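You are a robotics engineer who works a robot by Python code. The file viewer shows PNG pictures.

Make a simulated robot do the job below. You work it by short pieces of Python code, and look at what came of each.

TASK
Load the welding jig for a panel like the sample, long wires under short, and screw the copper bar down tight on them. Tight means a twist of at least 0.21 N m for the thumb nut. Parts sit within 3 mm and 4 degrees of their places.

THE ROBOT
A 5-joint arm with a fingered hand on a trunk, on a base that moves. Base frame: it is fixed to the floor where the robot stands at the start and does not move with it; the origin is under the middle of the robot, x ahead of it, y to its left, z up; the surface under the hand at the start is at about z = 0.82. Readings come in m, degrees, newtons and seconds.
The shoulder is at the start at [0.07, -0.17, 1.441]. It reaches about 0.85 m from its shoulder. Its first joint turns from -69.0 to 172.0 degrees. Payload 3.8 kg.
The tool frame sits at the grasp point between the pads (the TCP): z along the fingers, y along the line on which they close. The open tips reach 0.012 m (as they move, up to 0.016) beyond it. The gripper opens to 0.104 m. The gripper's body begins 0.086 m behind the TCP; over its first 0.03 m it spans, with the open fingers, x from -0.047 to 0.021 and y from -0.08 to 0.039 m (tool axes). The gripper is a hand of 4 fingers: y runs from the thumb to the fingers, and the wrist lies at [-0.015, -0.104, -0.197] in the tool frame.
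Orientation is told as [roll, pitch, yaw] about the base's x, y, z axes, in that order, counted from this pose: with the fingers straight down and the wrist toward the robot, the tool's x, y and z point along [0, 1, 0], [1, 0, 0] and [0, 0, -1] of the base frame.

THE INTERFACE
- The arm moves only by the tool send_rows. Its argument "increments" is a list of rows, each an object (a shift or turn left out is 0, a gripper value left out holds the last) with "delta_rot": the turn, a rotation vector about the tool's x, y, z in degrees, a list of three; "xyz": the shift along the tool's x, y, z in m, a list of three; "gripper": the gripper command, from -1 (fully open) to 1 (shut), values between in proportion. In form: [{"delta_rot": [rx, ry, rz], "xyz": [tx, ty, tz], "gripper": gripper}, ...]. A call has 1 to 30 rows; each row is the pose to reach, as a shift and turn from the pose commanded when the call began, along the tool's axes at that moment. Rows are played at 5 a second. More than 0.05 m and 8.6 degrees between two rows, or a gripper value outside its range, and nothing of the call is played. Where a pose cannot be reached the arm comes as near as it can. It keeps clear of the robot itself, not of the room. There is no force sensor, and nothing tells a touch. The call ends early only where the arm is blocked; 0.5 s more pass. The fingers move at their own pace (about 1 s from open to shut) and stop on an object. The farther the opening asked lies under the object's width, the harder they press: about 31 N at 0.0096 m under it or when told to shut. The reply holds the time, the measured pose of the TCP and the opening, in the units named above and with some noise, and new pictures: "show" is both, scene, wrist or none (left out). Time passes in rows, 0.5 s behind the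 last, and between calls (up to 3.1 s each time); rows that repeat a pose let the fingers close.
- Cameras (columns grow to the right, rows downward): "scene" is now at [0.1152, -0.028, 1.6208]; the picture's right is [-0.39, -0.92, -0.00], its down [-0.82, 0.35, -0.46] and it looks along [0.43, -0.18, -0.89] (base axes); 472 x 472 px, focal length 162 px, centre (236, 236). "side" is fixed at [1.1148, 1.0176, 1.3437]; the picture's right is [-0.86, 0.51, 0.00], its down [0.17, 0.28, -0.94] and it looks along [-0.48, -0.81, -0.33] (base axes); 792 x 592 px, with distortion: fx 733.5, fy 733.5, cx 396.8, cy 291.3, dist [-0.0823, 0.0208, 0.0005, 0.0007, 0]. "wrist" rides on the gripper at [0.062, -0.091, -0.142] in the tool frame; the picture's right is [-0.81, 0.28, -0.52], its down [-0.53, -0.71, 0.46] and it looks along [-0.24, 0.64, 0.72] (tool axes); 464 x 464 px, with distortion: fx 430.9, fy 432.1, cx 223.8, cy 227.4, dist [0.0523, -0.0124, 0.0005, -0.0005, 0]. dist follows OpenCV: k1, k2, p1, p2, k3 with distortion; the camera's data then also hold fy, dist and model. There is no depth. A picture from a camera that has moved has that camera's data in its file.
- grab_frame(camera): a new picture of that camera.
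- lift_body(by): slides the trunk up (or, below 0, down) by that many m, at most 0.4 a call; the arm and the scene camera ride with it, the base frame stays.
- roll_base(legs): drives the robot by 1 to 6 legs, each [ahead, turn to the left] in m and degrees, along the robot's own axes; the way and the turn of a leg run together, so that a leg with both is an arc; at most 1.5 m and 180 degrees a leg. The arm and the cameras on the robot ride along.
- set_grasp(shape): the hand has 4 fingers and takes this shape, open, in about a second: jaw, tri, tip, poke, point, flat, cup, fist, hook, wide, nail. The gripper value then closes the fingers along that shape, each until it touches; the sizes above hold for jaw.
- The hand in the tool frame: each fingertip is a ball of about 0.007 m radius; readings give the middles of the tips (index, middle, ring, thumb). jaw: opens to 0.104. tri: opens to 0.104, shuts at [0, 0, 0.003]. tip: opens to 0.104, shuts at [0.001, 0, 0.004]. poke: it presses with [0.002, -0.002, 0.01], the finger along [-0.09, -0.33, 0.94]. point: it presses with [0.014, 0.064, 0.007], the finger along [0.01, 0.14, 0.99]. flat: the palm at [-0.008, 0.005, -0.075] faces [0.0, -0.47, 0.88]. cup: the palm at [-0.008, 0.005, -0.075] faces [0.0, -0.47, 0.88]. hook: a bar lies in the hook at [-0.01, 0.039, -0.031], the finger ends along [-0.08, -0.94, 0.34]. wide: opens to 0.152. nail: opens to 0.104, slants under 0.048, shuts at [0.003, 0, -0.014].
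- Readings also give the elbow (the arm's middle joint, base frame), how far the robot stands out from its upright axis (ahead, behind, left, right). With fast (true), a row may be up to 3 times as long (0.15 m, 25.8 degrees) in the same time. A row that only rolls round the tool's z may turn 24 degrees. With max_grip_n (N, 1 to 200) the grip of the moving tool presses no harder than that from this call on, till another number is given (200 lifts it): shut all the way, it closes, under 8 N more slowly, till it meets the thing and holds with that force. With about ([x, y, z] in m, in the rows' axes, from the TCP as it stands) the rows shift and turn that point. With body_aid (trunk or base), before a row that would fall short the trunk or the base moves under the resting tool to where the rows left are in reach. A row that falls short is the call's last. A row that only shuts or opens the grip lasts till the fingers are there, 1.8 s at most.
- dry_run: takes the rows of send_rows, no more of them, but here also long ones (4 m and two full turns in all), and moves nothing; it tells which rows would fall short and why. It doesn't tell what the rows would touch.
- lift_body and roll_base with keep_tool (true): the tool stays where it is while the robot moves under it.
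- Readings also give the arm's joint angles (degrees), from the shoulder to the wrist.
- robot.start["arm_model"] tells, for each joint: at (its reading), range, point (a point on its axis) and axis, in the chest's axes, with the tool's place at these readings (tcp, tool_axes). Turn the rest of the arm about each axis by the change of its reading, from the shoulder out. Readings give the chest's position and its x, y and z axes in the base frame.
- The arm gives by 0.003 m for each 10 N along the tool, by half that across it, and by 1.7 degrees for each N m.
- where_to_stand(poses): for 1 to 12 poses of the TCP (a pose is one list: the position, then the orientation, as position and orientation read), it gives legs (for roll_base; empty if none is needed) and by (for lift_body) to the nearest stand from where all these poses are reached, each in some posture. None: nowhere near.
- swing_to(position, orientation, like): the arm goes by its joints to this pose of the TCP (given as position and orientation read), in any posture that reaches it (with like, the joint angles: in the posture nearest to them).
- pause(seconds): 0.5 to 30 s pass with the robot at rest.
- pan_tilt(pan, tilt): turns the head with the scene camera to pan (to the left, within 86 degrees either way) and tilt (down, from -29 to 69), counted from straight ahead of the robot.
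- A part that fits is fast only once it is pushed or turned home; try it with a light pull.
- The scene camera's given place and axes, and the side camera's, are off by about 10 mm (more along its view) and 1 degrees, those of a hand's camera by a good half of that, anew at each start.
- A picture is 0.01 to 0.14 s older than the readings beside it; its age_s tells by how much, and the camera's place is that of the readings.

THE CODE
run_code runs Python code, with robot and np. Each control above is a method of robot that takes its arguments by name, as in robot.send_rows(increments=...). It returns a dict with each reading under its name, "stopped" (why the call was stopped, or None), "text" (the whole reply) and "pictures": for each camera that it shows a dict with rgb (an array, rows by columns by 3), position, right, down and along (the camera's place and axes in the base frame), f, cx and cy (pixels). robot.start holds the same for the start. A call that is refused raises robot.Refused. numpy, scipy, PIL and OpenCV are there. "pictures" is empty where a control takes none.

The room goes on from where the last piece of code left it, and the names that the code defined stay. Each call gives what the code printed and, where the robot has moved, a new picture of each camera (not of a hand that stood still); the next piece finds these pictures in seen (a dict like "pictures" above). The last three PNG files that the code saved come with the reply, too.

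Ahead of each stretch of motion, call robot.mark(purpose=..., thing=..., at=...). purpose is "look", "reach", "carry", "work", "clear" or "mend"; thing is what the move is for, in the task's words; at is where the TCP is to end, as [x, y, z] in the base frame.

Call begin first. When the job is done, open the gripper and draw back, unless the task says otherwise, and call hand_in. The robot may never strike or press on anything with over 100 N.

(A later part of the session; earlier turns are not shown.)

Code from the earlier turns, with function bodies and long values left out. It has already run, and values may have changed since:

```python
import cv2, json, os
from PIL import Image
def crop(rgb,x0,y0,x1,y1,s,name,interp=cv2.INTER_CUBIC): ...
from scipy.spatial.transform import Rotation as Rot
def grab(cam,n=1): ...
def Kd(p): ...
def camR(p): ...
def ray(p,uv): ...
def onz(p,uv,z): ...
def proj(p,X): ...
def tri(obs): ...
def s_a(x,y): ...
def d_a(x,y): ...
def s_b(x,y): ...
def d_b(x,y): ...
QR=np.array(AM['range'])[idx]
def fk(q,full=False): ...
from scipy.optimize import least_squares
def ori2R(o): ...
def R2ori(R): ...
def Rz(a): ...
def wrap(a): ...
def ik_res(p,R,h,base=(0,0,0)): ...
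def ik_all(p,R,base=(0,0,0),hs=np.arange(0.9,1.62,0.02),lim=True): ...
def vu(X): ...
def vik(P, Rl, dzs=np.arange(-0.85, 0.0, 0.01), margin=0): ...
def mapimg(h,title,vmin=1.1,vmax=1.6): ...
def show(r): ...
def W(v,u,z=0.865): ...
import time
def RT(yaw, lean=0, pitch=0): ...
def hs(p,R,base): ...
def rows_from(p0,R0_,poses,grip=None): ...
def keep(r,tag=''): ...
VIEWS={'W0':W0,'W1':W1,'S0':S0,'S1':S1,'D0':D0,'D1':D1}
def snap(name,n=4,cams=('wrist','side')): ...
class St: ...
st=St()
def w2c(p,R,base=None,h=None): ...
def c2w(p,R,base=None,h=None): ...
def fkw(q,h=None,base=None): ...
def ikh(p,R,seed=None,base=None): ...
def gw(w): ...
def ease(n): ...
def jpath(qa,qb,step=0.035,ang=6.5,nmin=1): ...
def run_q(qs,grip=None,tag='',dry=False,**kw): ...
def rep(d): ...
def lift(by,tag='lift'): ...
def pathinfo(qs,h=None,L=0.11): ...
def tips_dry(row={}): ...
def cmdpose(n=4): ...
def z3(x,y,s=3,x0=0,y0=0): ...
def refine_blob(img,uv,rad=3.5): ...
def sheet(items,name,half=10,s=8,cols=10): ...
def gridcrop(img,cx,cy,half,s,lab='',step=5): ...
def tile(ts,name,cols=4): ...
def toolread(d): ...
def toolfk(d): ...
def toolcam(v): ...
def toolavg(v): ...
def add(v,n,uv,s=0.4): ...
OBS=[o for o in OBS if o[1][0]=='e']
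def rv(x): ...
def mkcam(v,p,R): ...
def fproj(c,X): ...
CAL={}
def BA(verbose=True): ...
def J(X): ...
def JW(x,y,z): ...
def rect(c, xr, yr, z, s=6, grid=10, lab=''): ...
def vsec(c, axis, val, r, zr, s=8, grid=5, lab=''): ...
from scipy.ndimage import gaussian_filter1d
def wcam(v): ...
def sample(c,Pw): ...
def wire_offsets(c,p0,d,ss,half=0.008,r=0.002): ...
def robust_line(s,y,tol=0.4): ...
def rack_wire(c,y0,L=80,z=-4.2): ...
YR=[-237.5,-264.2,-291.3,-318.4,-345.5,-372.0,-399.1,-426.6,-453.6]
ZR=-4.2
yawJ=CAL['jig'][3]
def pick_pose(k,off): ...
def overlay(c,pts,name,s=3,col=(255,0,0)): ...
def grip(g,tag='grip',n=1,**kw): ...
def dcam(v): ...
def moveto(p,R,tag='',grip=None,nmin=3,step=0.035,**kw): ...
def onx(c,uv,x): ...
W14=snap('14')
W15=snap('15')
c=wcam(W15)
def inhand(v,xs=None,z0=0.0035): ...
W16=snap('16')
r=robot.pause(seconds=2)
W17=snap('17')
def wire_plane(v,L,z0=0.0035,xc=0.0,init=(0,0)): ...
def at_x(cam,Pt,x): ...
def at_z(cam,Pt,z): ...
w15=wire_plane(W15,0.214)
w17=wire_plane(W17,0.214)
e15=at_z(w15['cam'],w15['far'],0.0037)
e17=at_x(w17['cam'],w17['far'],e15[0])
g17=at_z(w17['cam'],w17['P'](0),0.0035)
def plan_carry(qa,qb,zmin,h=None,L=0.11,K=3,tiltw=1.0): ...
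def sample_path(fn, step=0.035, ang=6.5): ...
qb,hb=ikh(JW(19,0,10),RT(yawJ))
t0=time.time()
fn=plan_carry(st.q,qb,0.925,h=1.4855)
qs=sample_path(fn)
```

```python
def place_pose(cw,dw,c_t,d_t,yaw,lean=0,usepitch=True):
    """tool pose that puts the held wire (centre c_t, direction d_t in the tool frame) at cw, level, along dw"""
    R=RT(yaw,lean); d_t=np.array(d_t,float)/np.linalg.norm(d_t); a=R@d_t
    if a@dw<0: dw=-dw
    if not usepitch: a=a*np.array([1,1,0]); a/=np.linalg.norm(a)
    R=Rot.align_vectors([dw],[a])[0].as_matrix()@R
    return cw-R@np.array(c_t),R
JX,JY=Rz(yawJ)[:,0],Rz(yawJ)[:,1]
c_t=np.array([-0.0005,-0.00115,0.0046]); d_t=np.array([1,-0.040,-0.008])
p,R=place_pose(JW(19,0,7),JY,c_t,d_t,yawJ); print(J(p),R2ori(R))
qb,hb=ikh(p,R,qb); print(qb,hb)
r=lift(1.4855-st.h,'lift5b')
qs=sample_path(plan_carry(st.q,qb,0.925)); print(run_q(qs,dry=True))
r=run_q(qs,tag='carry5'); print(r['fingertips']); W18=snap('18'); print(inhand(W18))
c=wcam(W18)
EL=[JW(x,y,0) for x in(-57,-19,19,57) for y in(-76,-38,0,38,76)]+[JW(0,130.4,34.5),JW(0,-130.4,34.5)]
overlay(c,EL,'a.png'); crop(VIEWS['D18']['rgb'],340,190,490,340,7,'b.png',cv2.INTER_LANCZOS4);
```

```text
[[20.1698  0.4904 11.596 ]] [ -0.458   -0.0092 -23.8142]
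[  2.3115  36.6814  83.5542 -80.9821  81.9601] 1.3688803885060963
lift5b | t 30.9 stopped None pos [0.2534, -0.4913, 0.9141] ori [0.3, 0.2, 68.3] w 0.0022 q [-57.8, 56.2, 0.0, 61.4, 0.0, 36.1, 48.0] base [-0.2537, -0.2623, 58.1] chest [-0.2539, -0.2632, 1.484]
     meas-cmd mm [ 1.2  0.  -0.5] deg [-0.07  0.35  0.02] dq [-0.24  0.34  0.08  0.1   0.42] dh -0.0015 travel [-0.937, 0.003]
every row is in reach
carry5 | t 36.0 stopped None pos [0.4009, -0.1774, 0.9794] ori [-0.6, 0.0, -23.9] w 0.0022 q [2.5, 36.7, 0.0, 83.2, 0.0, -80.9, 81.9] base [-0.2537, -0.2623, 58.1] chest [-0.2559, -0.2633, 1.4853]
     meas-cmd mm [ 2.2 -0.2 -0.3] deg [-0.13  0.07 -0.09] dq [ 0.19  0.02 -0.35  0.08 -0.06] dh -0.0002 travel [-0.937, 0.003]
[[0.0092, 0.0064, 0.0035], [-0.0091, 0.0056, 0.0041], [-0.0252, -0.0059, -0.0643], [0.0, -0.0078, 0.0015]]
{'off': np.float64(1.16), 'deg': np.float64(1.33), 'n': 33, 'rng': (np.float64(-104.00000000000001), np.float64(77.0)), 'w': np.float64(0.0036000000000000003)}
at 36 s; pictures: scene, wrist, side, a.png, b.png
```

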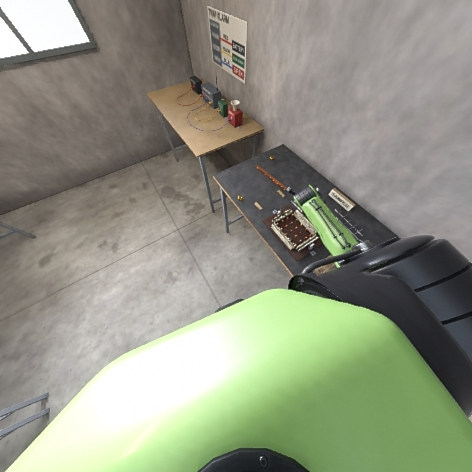

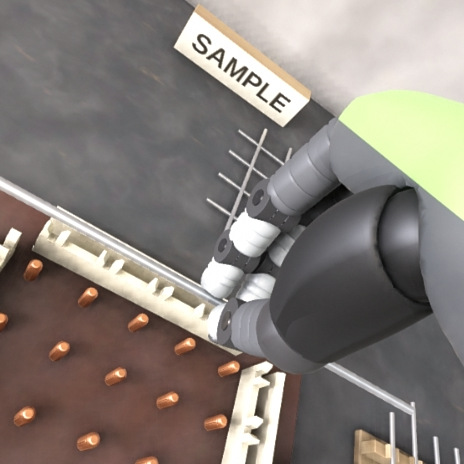

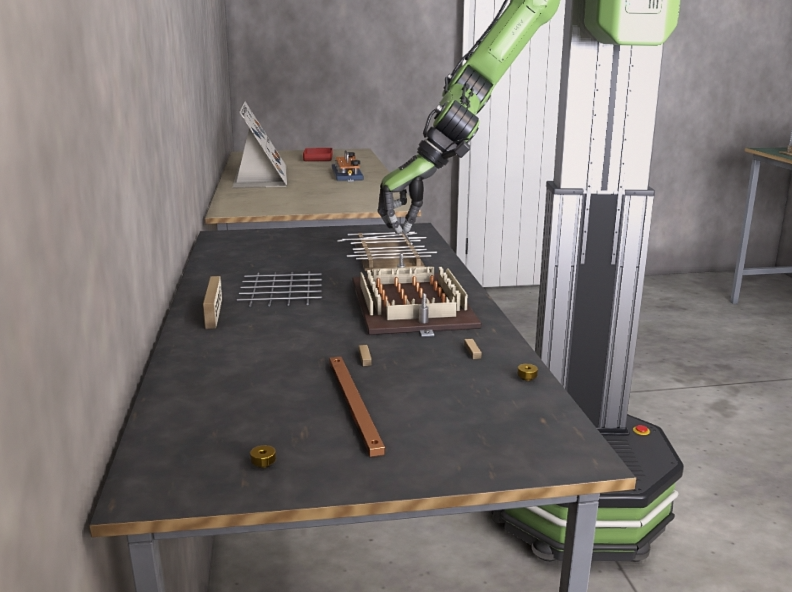

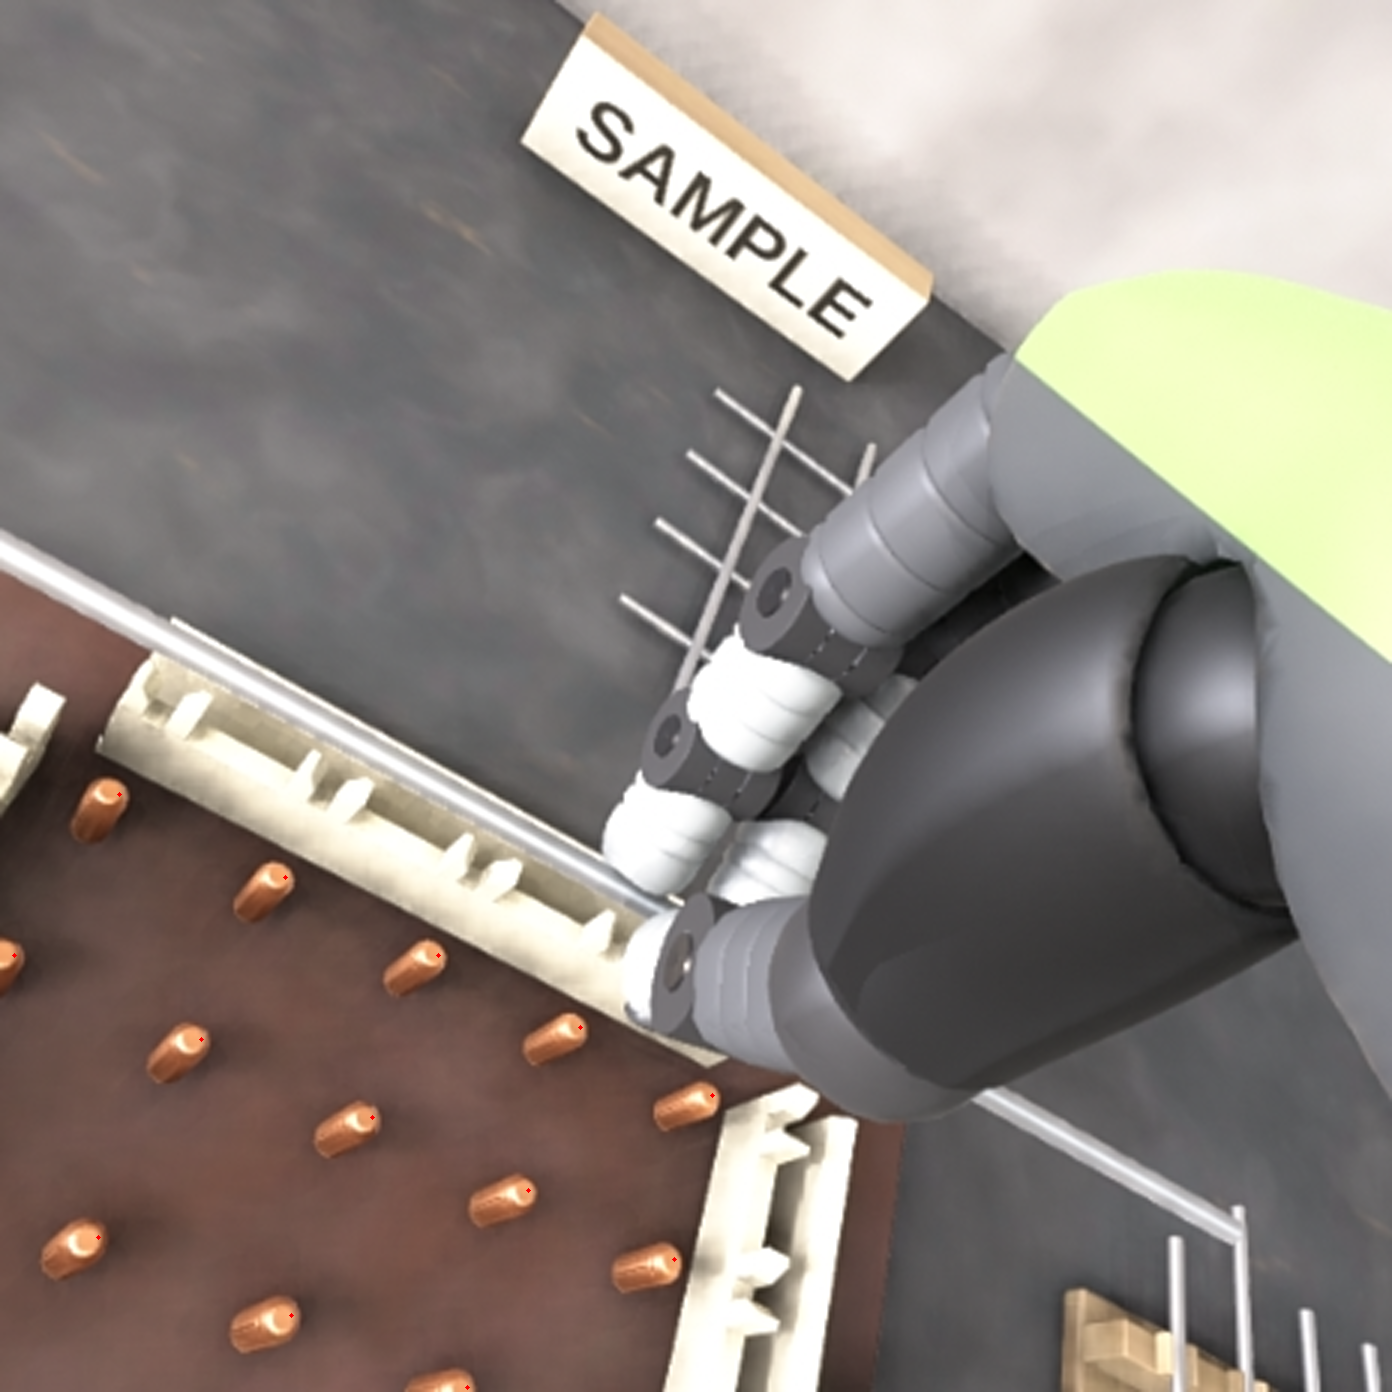

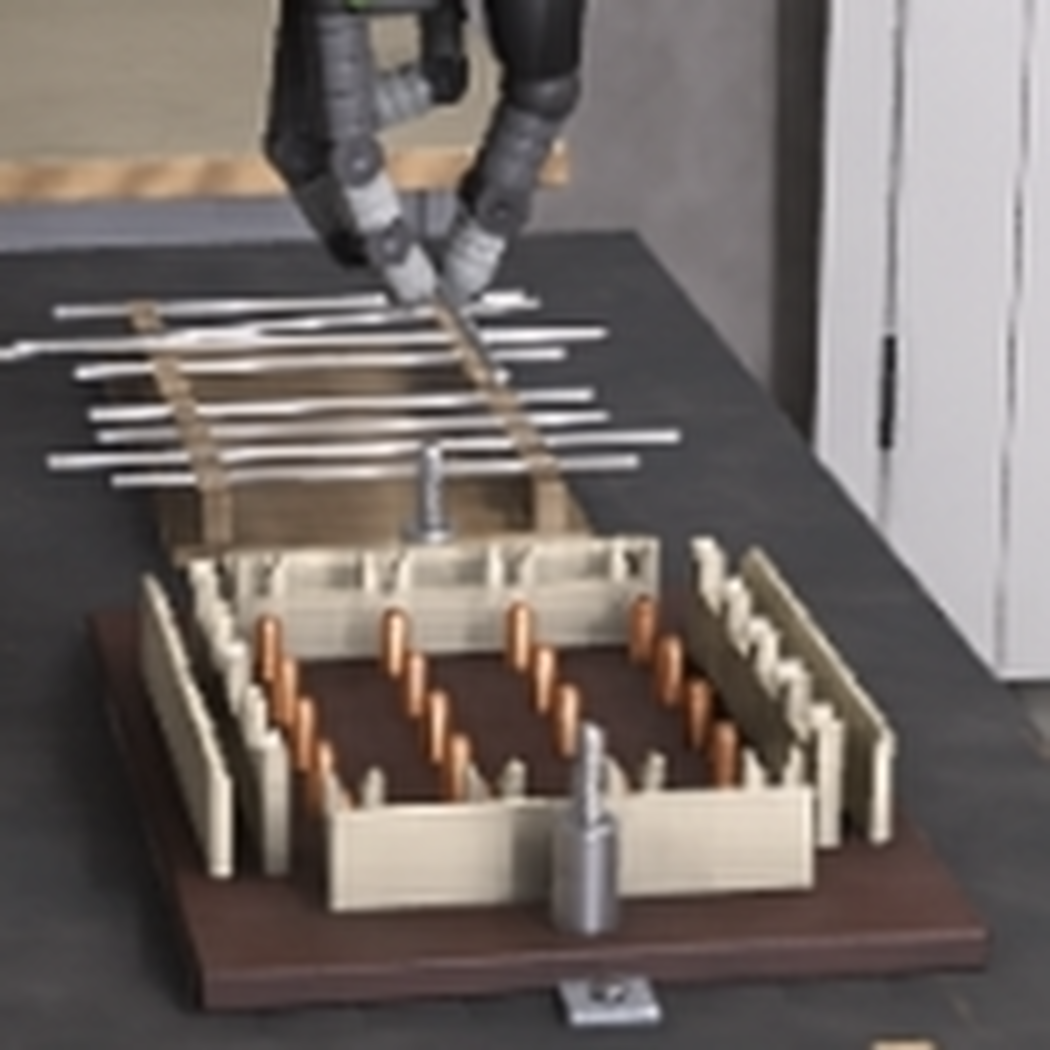

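```python
def find_tops(c,shift=(0,0),show=None):
    out=[];it=[]
    img=c['rgb'].astype(np.float32); g=img[...,1:].mean(-1)
    for i in range(4):
        for j in range(5):
            X=JW((i-1.5)*38,(j-2)*38,0); uv=fproj(c,X)[0]+shift
            if not(8<uv[0]<456 and 8<uv[1]<456): continue
            th=np.linspace(0,2*np.pi,24,endpoint=False); ring=lambda r: fproj(c,X+r*np.c_[np.cos(th),np.sin(th),0*th])-fproj(c,X)
            ri,ro=ring(0.0016),ring(0.0029); best=None
            D=np.stack(np.meshgrid(np.arange(-3.5,3.6,.2),np.arange(-3.5,3.6,.2)),-1).reshape(-1,1,2)
            f=lambda P_: cv2.remap(g,P_[...,0].astype(np.float32),P_[...,1].astype(np.float32),cv2.INTER_LINEAR)
            df=f(uv+D+ri)-f(uv+D+ro); sc=np.sqrt(np.clip(df,0,60)).mean(1); k=sc.argmax(); u=uv+D[k,0]
            col=img[int(round(u[1])),int(round(u[0]))]
            if sc[k]>4 and col[0]>col[2]+35 and col[0]>170: out.append(('e%d%d'%(i,j),u)); it.append((c['rgb'],u,'e%d%d %.1f'%(i,j,sc[k])))
    if show: sheet(it,show)
    return out
tops=find_tops(wcam(W18),(-2,0),'a.png')
OBS=[o for o in OBS if o[0]!='W18']
for n,u in tops: add('W18',n,u,0.35)
# redo the first two views with the same detector
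for vn in('W1','W2'):
    t=find_tops(CAL['cams'][vn]); old={o[1]:o[2] for o in OBS if o[0]==vn}; print(vn,len(t),np.mean([u-old[n] for n,u in t if n in old],0))
BA()
```

```text
W1 19 [ 0.0346 -0.1949]
W2 19 [ 0.215  -0.1271]
chi2 172.72034610472326 220
wrist [ 0.9826 -0.9409  1.1571  0.4502 -0.0639  0.2006] [0.5257 0.5905 0.6664 0.0825 0.0943 0.1047]
side [ -3.7402   1.2354 -10.7928   0.2557   0.1576   0.4547] [3.755  3.9741 2.9926 0.1145 0.1566 0.1045]
jig [  0.3804  -0.1696   0.8507 -21.4354   0.0381   0.038    0.8467] [0.0005 0.0004 0.0006 0.1136 0.0001 0.0001 0.0006]
W0 [ 0.3681 -0.61    0.1829  0.0003 -0.0038 -0.0008]
W1 [-1.004   0.518  -0.098  -0.0204  0.0421  0.0256]
W18 [ 0.2871 -0.4592  0.7461 -0.0947 -0.015  -0.0087]
W2 [-0.2248  0.4245 -0.3025  0.0076  0.0419  0.0053]
W3 [ 0.3112 -0.148  -0.4706 -0.0019  0.0133  0.0266]
W4 [-0.154   0.1179 -0.0309  0.0036  0.0018 -0.0253]
[ 0.8133  0.8437  0.8463 -0.0381 -1.2035  2.0412 -0.7634 -0.8437] [ 0.2564 -0.1381 -0.0198  0.7466 -0.4469 -0.1806  0.2538 -0.0487  0.0997 -1.3633  0.01   -0.04  ]
W1 rms 0.19418633662885074 []
W2 rms 0.14073980356563068 []
W3 rms 0.2427520781138061 []
W4 rms 0.15811388300841897 []
D0 rms 0.22107690969434146 []
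W18 rms 0.8470537173048708 [('e31', array([ 1.9, -0.5])), ('e32', array([ 1.8, -0.6]))]
at 36 s; pictures: a.png
```

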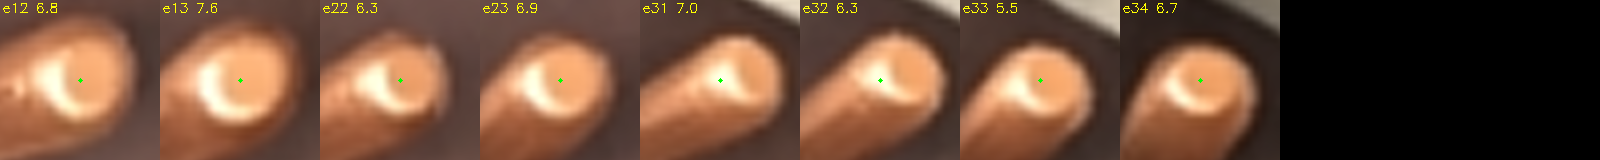

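```python
def outline(c,X,prof,n=60):
    th=np.linspace(0,2*np.pi,48,endpoint=False); P_=np.vstack([X+np.c_[r*np.cos(th),r*np.sin(th),np.full(48,z)]*1e-3 for r,z in prof])
    uv=fproj(c,P_).astype(np.float32); hull=cv2.convexHull(uv)[:,0].astype(float); hull=np.vstack([hull,hull[:1]])
    S=np.r_[0,np.cumsum(np.linalg.norm(np.diff(hull,axis=0),axis=1))]; s=np.linspace(0,S[-1],n,endpoint=False)
    pt=np.c_[np.interp(s,S,hull[:,0]),np.interp(s,S,hull[:,1])]; t=np.roll(pt,-1,0)-np.roll(pt,1,0); t/=np.linalg.norm(t,axis=1,keepdims=True)
    nr=np.c_[t[:,1],-t[:,0]]; nr*=np.sign(((pt-pt.mean(0))*nr).sum(1))[:,None]; return pt,nr
EPROF=[(2.2,0),(3.9,-3),(3.9,-14)]
def find_tops(c,shift=(0,0),show=None,prof=None,rng_=3.5,thr=2.5):
    prof=prof or EPROF; out=[];it=[]; img=c['rgb'].astype(np.float32); g=np.where(img[...,0]-img[...,2]>0.12*img[...,0],img[...,0],img[...,0]*0+0)*0+img[...,0]
    cop=np.clip(img[...,0]-img[...,2],0,200)+np.clip(img[...,0]-200,0,60)*0
    for i in range(4):
        for j in range(5):
            X=JW((i-1.5)*38,(j-2)*38,0); uv=fproj(c,X)[0]
            if not(10<uv[0]<454 and 10<uv[1]<454): continue
            pt,nr=outline(c,X,prof); dn=fproj(c,X-[0,0,.01])[0]-uv; dn/=np.linalg.norm(dn); m=nr@dn<0.3; pt,nr=pt[m],nr[m]
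            D=np.stack(np.meshgrid(np.arange(-rng_,rng_+.1,.15),np.arange(-rng_,rng_+.1,.15)),-1).reshape(-1,1,2)+np.array(shift)
            f=lambda P_: cv2.remap(g,P_[...,0].astype(np.float32),P_[...,1].astype(np.float32),cv2.INTER_LINEAR)
            df=f(pt+D-.6*nr)-f(pt+D+.6*nr); sc=np.sqrt(np.clip(df,0,None)).mean(1); k=sc.argmax(); u=uv+D[k,0]
            b=u+dn*6; col=img[int(round(np.clip(b[1],0,463))),int(round(np.clip(b[0],0,463)))]
            if sc[k]>thr and col[0]>col[2]+50 and (df[k]>3).mean()>0.8:
                out.append(('e%d%d'%(i,j),u)); im=c['rgb']; it.append((im,u,'e%d%d %.1f'%(i,j,sc[k])))
    if show: sheet(it,show)
    return out
for vn,c in (('W1',CAL['cams']['W1']),('W2',CAL['cams']['W2']),('W3',CAL['cams']['W3']),('W18',CAL['cams']['W18'])):
    t=find_tops(c,show={'W1':'a.png','W18':'b.png','W3':'c.png'}.get(vn)); e=np.array([u-fproj(c,CAL['pt'][n])[0] for n,u in t]); print(vn,len(t),e.mean(0),e.std(0))
```

```text
W1 18 [ 0.9262 -0.1801] [0.4417 0.4611]
W2 18 [ 0.6818 -0.1227] [0.5623 0.5273]
W3 13 [ 0.9448 -0.4968] [0.2772 0.1572]
W18 11 [ 2.0741 -0.1999] [1.1306 0.606 ]
at 36 s; pictures: a.png, c.png, b.png
```

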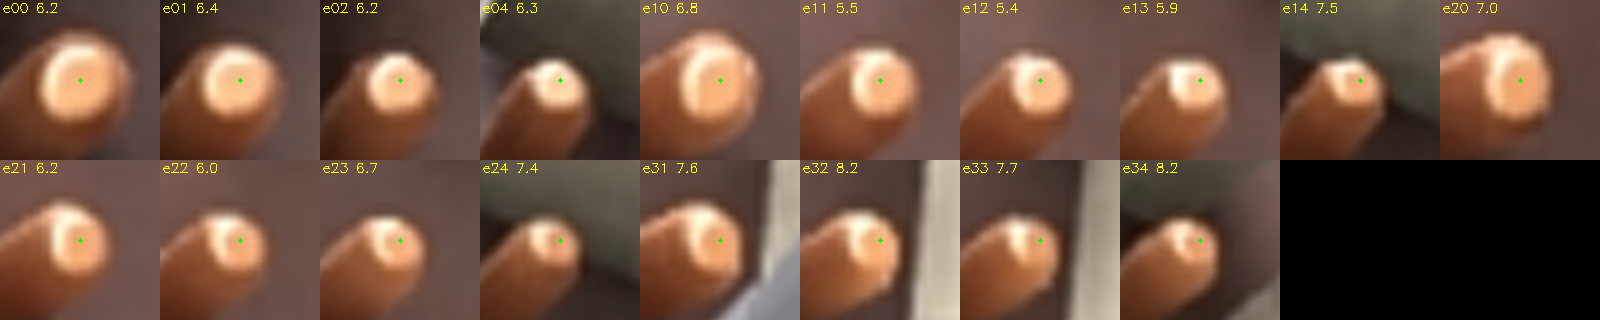

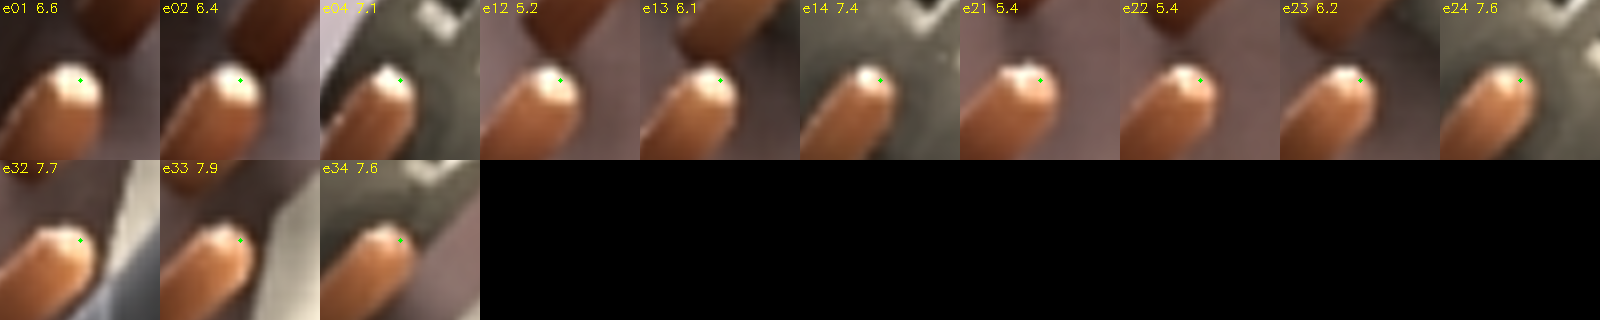

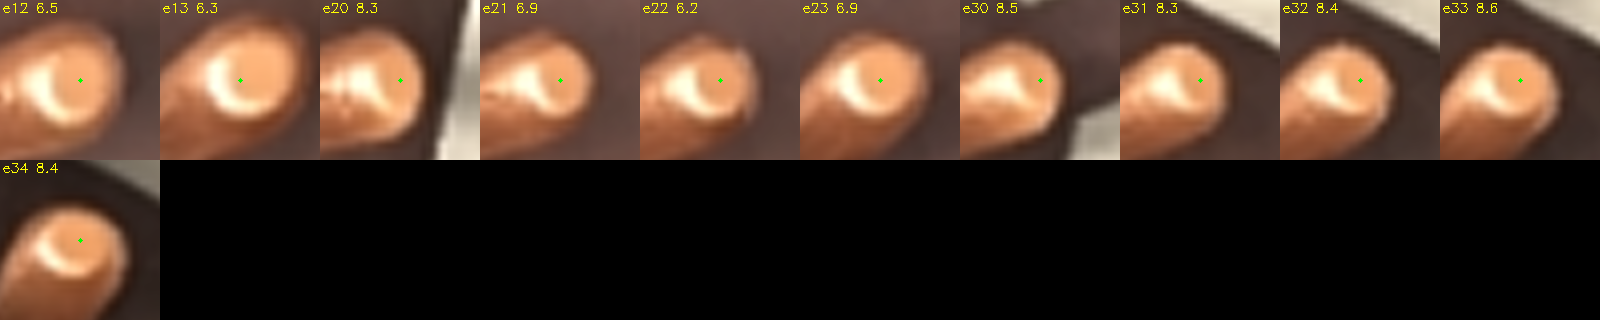

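```python
EPROF=[(2.2,0),(3.9,-2.0),(3.9,-14)]
for vn in('W1','W2','W3','W18'):
    c=CAL['cams'][vn]; t=find_tops(c,show={'W1':'a.png','W18':'b.png'}.get(vn)); e=np.array([u-fproj(c,CAL['pt'][n])[0] for n,u in t]); md=np.median(e,0); ok=np.linalg.norm(e-md,axis=1)<1.0; print(vn,ok.sum(),md,e[ok].std(0))
    OBS=[o for o in OBS if not(o[0]==vn and o[1][0]=='e')]
    for (n,u),k in zip(t,ok):
        if k: add(vn,n,u,0.4)
BA()
for n in('studL','studR','shL','shR','wn1','wf1','wf9','wn5'): print(n,np.round(J(CAL['pt'][n])[0],1))
w=wire_plane(W18,0.214); print(w['n'],w['co'],at_x(w['cam'],w['far'],-0.1095)*1e3,at_z(w['cam'],w['P'](0),0.0046)*1e3)
tile([gridcrop(VIEWS['D18']['rgb'],408,238,14,20),gridcrop(W18['rgb'],410,410,14,20)],'c.png',2)
```

```text
W1 17 [0.4869 0.0532] [0.4483 0.4381]
W2 16 [0.2611 0.1154] [0.3901 0.389 ]
W3 13 [ 0.8037 -0.3797] [0.2893 0.1411]
W18 8 [1.6438 0.1626] [0.3765 0.3685]
chi2 71.54189283828205 204
wrist [-0.0942 -0.9134  1.3759  0.3951  0.2228  0.1405] [0.5433 0.5927 0.6822 0.0875 0.1038 0.1051]
side [ -5.8029  -1.5992 -11.8186   0.303    0.2711   0.4919] [3.7594 4.0071 3.0096 0.1147 0.158  0.1049]
jig [  0.3802  -0.1694   0.8515 -21.4663   0.0382   0.0382   0.8472] [0.0005 0.0004 0.0006 0.119  0.0001 0.0001 0.0006]
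W0 [ 0.2309 -0.5456  0.1813  0.0003 -0.0034  0.002 ]
W1 [-0.8609  0.5737  0.037  -0.02    0.0262  0.0046]
W18 [ 0.1258 -0.2838  0.3085 -0.0113  0.0006  0.0072]
W2 [ 0.0874  0.3293 -0.1423 -0.0032  0.0158 -0.0154]
W3 [ 0.1273 -0.2089 -0.4264  0.0198 -0.0142  0.0291]
W4 [-0.1365  0.0846  0.0715  0.005  -0.0073 -0.0175]
[ 0.7785  0.565   0.8636 -0.3237 -1.3263  1.7991 -0.8059 -1.0858] [ 0.2829 -0.0955 -0.1026  0.7011 -0.5499 -0.0427  0.0787  0.0065  0.0955 -1.2534 -0.0474  0.0228]
W1 rms 0.24214946548849461 []
W2 rms 0.19336831267771382 []
W3 rms 0.2433105012119288 []
W4 rms 0.16007810593582122 []
D0 rms 0.21301408404140795 []
W18 rms 0.20615528128088306 []
studL [ -0.4 130.3  33.8]
studR [  -0.4 -131.    34.7]
shL [ -0.1 130.8   8.1]
shR [  -0.2 -130.4    9.3]
wn1 [ -86.6 -237.8   -4.4]
wf1 [  87.5 -238.    -4.4]
wf9 [  88.3 -454.    -4.4]
wn5 [-106.  -346.2   -4.4]
32 [0.0238 0.8093] [-109.5       3.6078    5.8947] [-0.2858 -0.2614  4.6   ]
at 36 s; pictures: a.png, b.png, c.png
```

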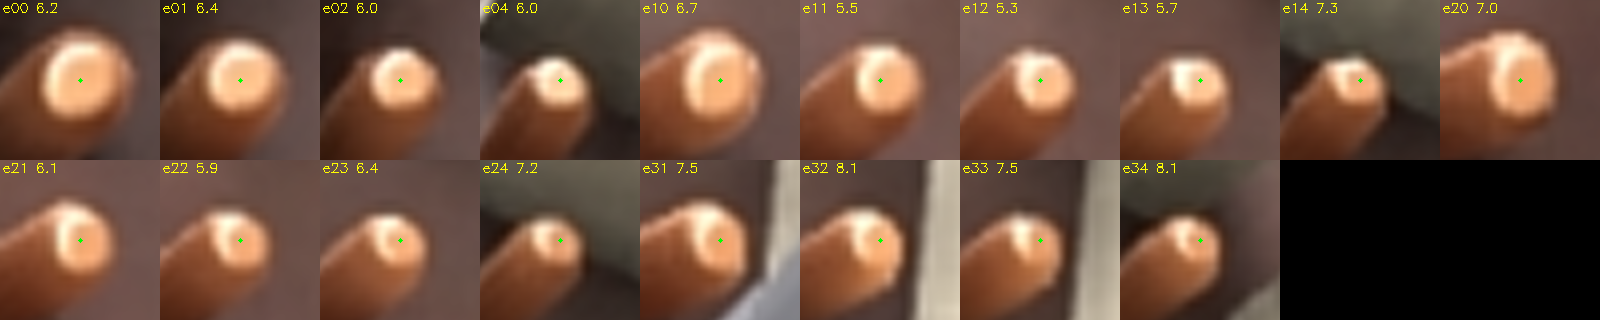

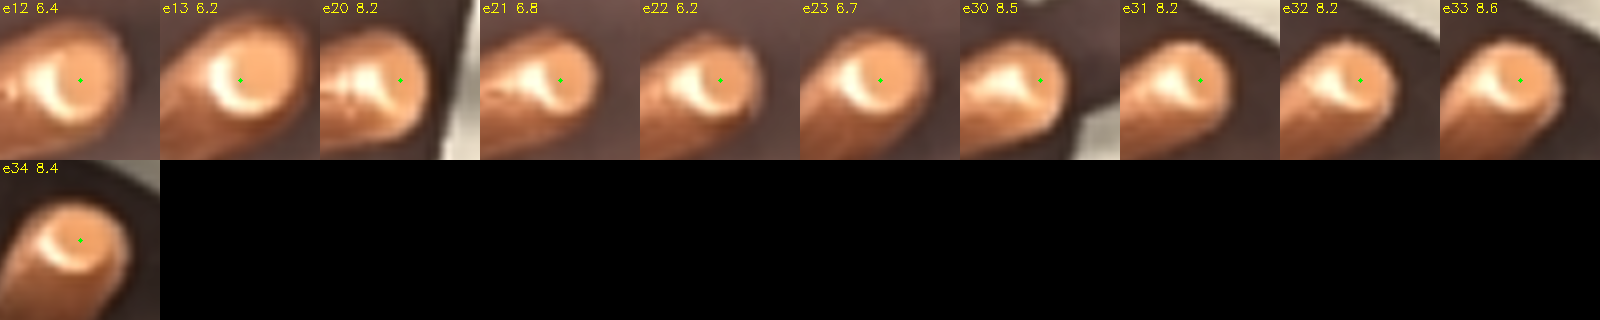

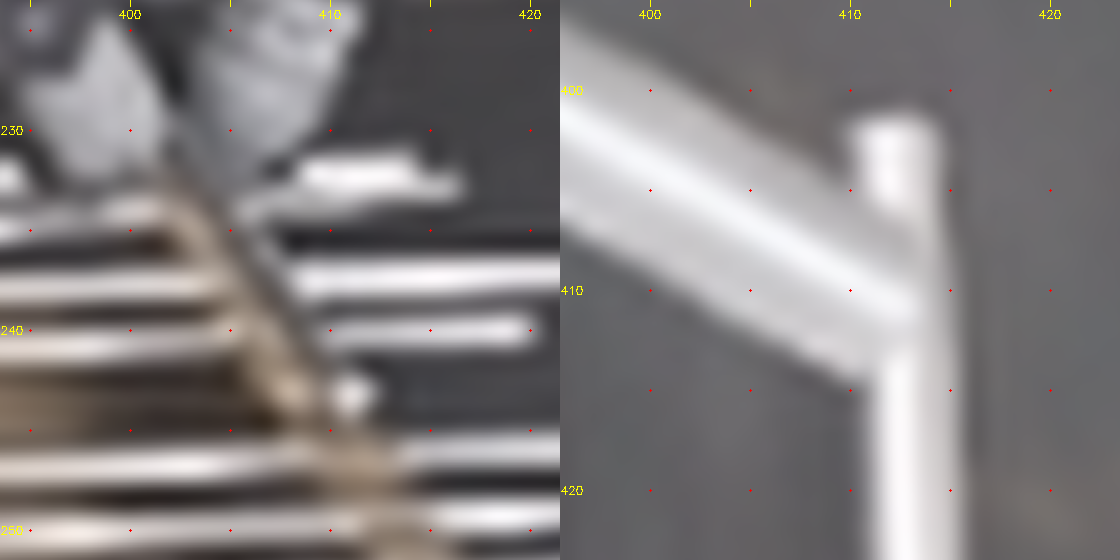

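```python
yawJ=CAL['jig'][3]; JX,JY=Rz(yawJ)[:,0],Rz(yawJ)[:,1]; PITCH=38.1; XR=0.8; ZR=-4.4; YR=[y-0.3 for y in YR]
pT,RT_=CAL['T']['W18']; print('tcp',J(pT),R2ori(RT_))
w15=wire_plane(W15,0.214); e15=at_z(w15['cam'],w15['far'],0.004); print(e15*1e3, J(toolavg(W15)[0]))
d=dcam(VIEWS['D18']); v=ray(d,(411.1,243.2))[0]; o=J(d['position'])[0]; vj_=v@Rz(yawJ)
ne=o+vj_*(J(pT)[0,1]+106.5-o[1])/vj_[1]; print('near end (side)',ne, 'tool',RT_.T@(JW(*ne)-pT)*1e3)
for zz in(2,4,6,8): print(zz,J(pT+RT_@at_z(w['cam'],w['P'](0.1065),zz*1e-3)),J(pT+RT_@at_z(w['cam'],w['P'](0),zz*1e-3)),J(pT+RT_@at_z(w['cam'],w['P'](-0.1075),zz*1e-3)))
```

```text
tcp [[ 21.5142  -0.3017 127.6109]] [ -0.5621   0.0131 -23.9193]
[-108.9153    0.9194    4.    ] [[   0.2275 -346.2709   -0.3491]]
near end (side) [ 20.6474 106.1983 123.5951] tool [106.3996  -5.4233   2.9734]
2 [[ 21.1869 105.2689 124.5773]] [[ 19.6426   0.5933 125.6032]] [[  18.0537 -107.1059  126.6588]]
4 [[ 22.4358 105.8108 122.5711]] [[ 20.8697  -0.3409 123.6115]] [[  19.2584 -109.5588  124.6819]]
6 [[ 23.6847 106.3527 120.5649]] [[ 22.0968  -1.275  121.6197]] [[  20.4631 -112.0118  122.7051]]
8 [[ 24.9336 106.8947 118.5587]] [[ 23.324   -2.2092 119.628 ]] [[  21.6678 -114.4647  120.7282]]
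at 36 s; pictures: none, as the robot has not moved
```

```python
def nudge(dj,dyaw=0,tag='nudge',n=2,grip=None,**kw):
    p,R=fkw(st.q); p2=p+Rz(yawJ)@np.array([dj[0],dj[1],0])*1e-3; R2=Rz(dyaw)@R
    qa,ha=ikh(p2,R2,st.q); dz=st.h-ha
    run_q([st.q+(qa-st.q)*t for t in np.linspace(0,1,n+1)[1:]],grip=grip,tag=tag,**kw); return dz
dz=nudge((-1.4,1.0),0.3); print('z changed by',dz)
r=lift((6.5-123.6)*1e-3-dz,'down'); W19=snap('19'); c=wcam(W19); print(J(toolavg(W19)[0]),inhand(W19))
overlay(c,[JW(19.05,y,6.5) for y in np.arange(-107,108,10.7)],'a.png'); crop(VIEWS['D19']['rgb'],350,220,480,330,9,'b.png',cv2.INTER_LANCZOS4);
```

```text
nudge | t 37.5 stopped None pos [0.3994, -0.1772, 0.9796] ori [-0.6, 0.0, -23.3] w 0.0016 q [2.2, 36.7, 0.0, 83.9, 0.0, -81.0, 81.6] base [-0.2537, -0.2623, 58.1] chest [-0.2559, -0.2631, 1.4853]
     meas-cmd mm [ 1.7 -1.5 -1.5] deg [-0.13  0.06  0.21] dq [-0.07  0.04 -0.1   0.22 -0.14] dh -0.0002 travel [-0.937, 0.003]
z changed by 0.0014437118715036057
down | t 39.4 stopped None pos [0.3997, -0.1761, 0.8631] ori [-0.6, -0.1, -23.3] w 0.0016 q [2.3, 36.8, 0.0, 84.0, 0.0, -81.2, 81.6] base [-0.2537, -0.2623, 58.1] chest [-0.2557, -0.2645, 1.3664]
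     meas-cmd mm [ 2.  -0.4  0.5] deg [-0.17 -0.03  0.21] dq [ 0.03  0.14  0.    0.02 -0.14] dh -0.0006 travel [-0.818, 0.122]
[[20.0047  0.1025 11.534 ]] {'off': np.float64(1.5), 'deg': np.float64(1.39), 'n': 29, 'rng': (np.float64(-89.0), np.float64(89.0)), 'w': np.float64(0.0041)}
at 39 s; pictures: scene, wrist, side, a.png, b.png
```

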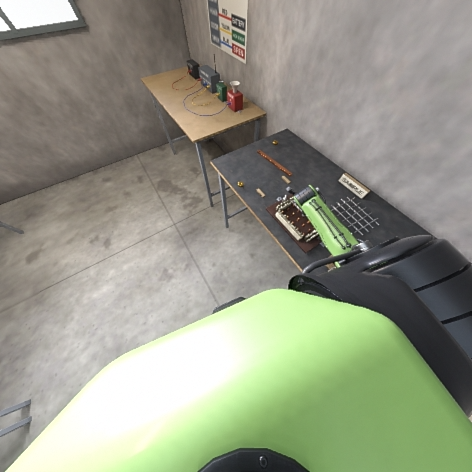

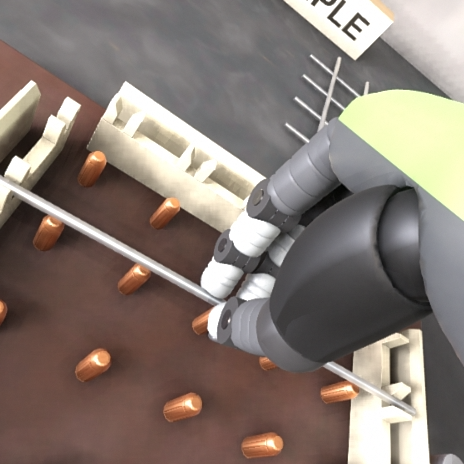

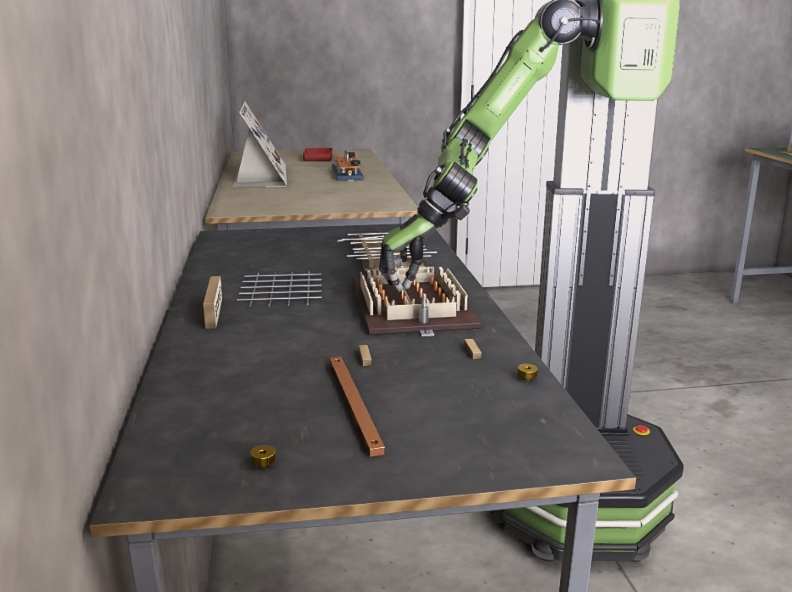

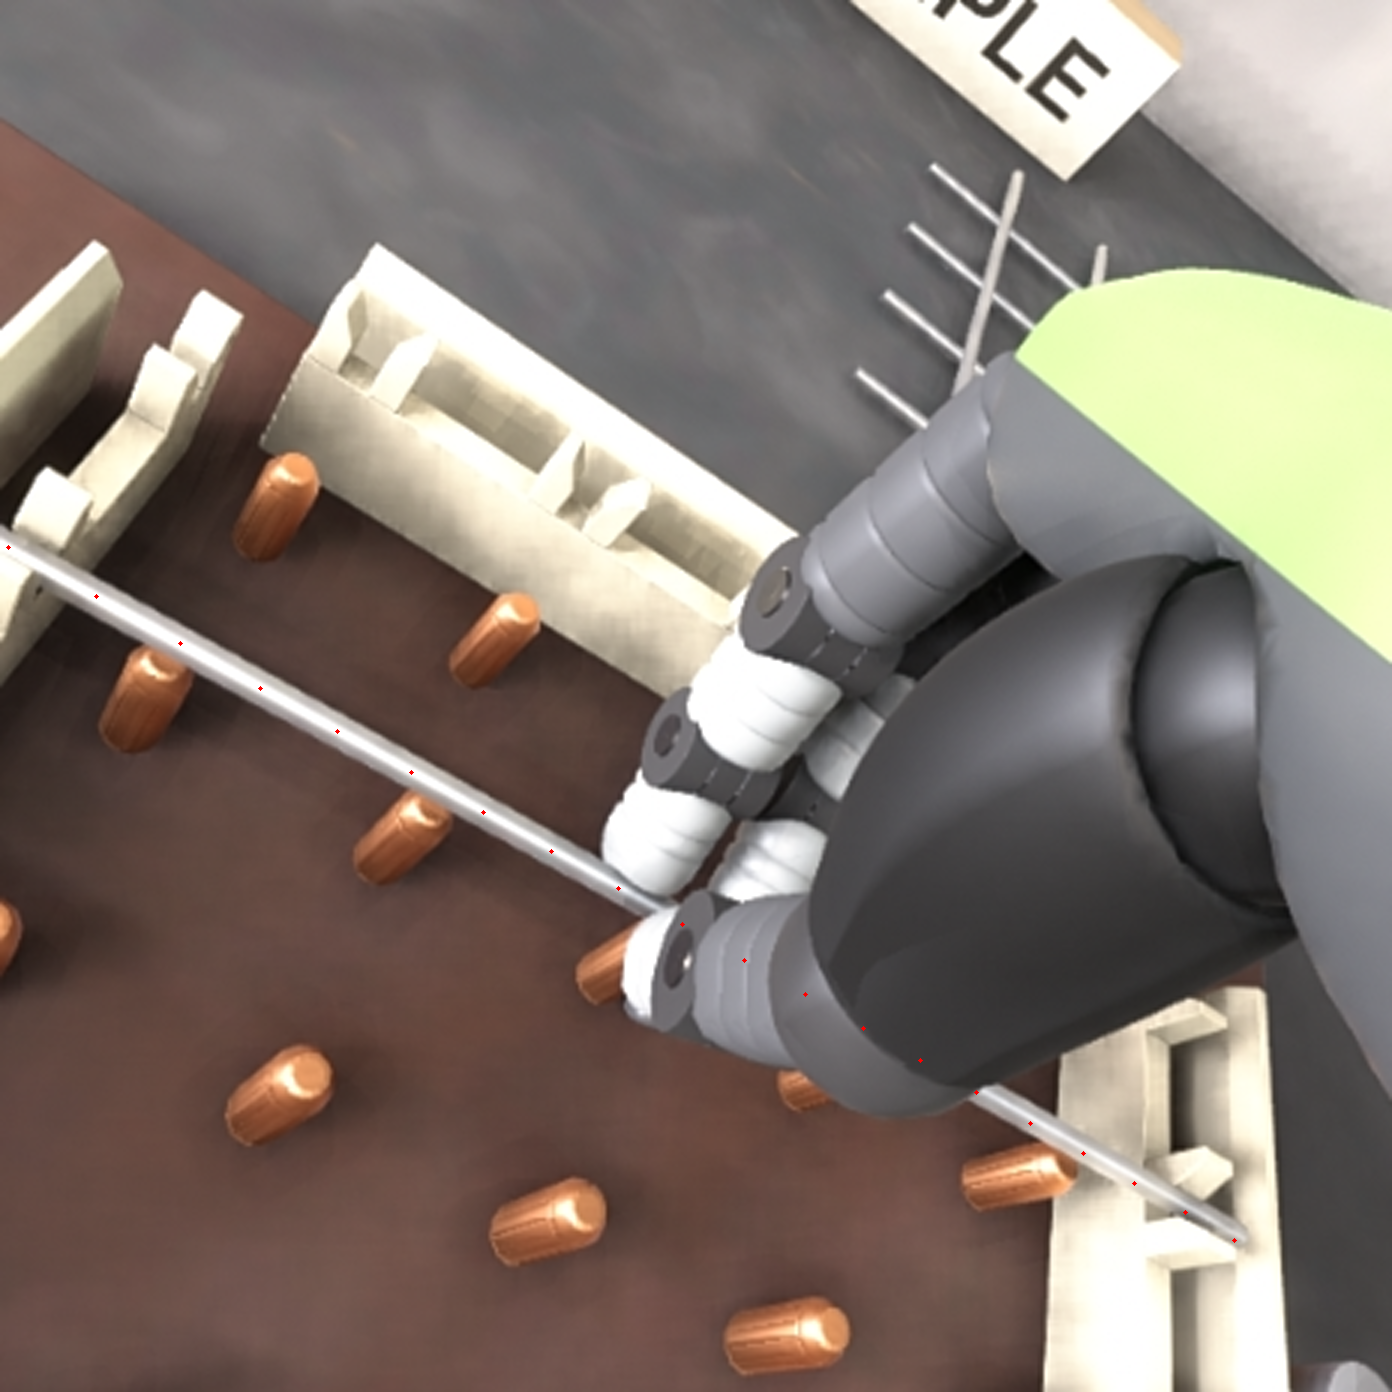

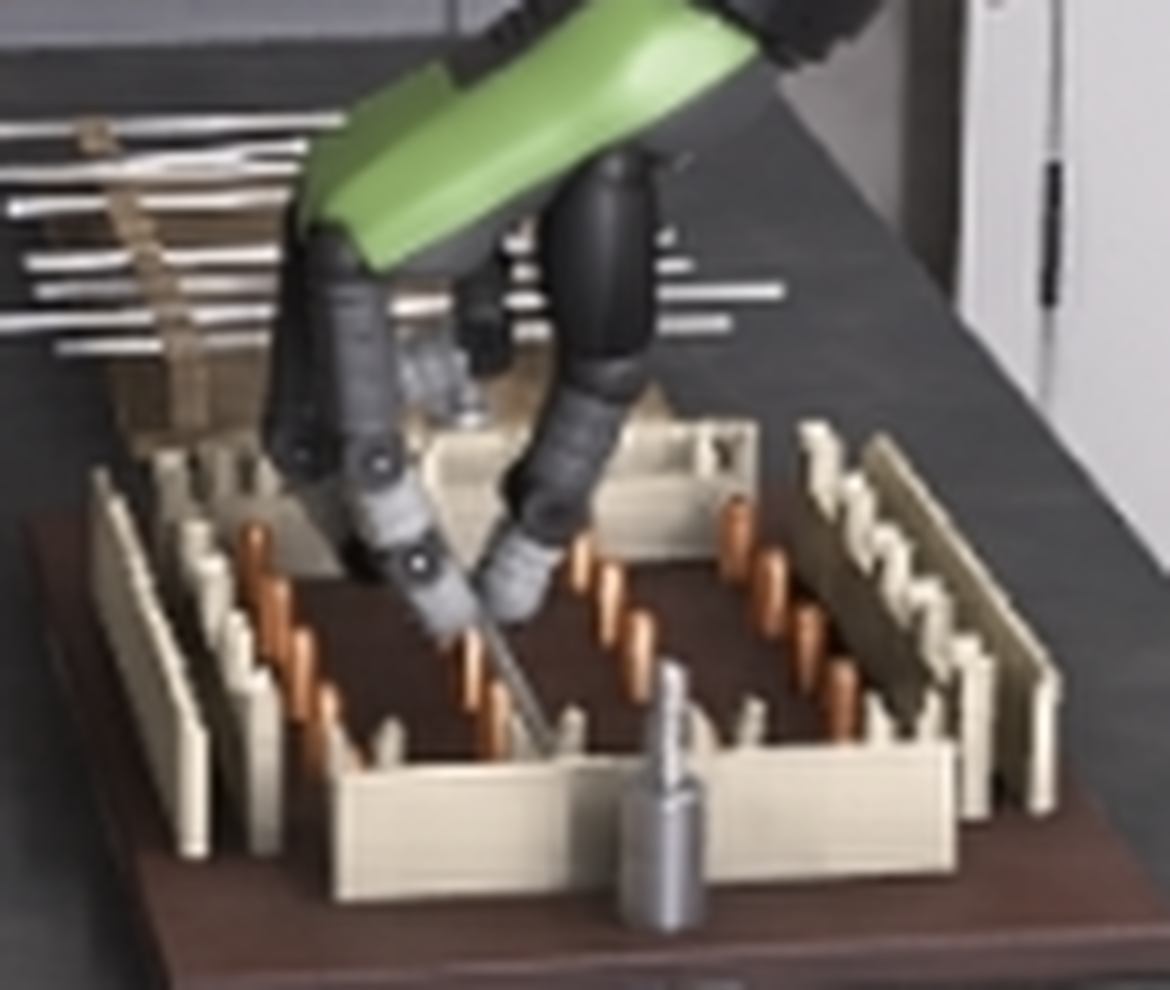

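```python
robot.mark(purpose='clear',thing='long wire',at=JW(20,0,125).tolist())
r=grip(gw(0.013),'release'); W20=snap('20')
r=lift(1.4855-st.h,'up'); W21=snap('21')
overlay(wcam(W20),[JW(19.05,y,2) for y in np.arange(-107,108,10.7)],'a.png')
Image.fromarray(rect(wcam(W21),(-60,100),(-125,125),2,s=6)).save('b.png')
```

```text
release | t 40.7 stopped None pos [0.3994, -0.1758, 0.8617] ori [-0.6, -0.1, -23.3] w 0.0136 q [2.3, 36.8, 0.0, 84.0, 0.0, -81.1, 81.6] base [-0.2537, -0.2623, 58.1] chest [-0.2556, -0.2645, 1.3665]
     meas-cmd mm [ 1.7 -0.1 -0.9] deg [-0.17 -0.03  0.21] dq [ 0.03  0.14  0.    0.12 -0.14] dh -0.0005 travel [-0.818, 0.122]
     tips [0.0089, 0.0124, 0.0039] [0.0009, -0.0135, 0.0032]
up | t 42.6 stopped None pos [0.4001, -0.1763, 0.9797] ori [-0.6, -0.2, -23.4] w 0.0138 q [2.2, 36.9, 0.0, 84.4, 0.0, -81.6, 81.6] base [-0.2537, -0.2623, 58.1] chest [-0.2545, -0.263, 1.4812]
     meas-cmd mm [ 2.4 -0.6 -1.4] deg [-0.21 -0.12  0.11] dq [-0.07  0.24  0.4  -0.38 -0.14] dh -0.0043 travel [-0.937, 0.003]
at 43 s; pictures: scene, wrist, side, a.png, b.png
```

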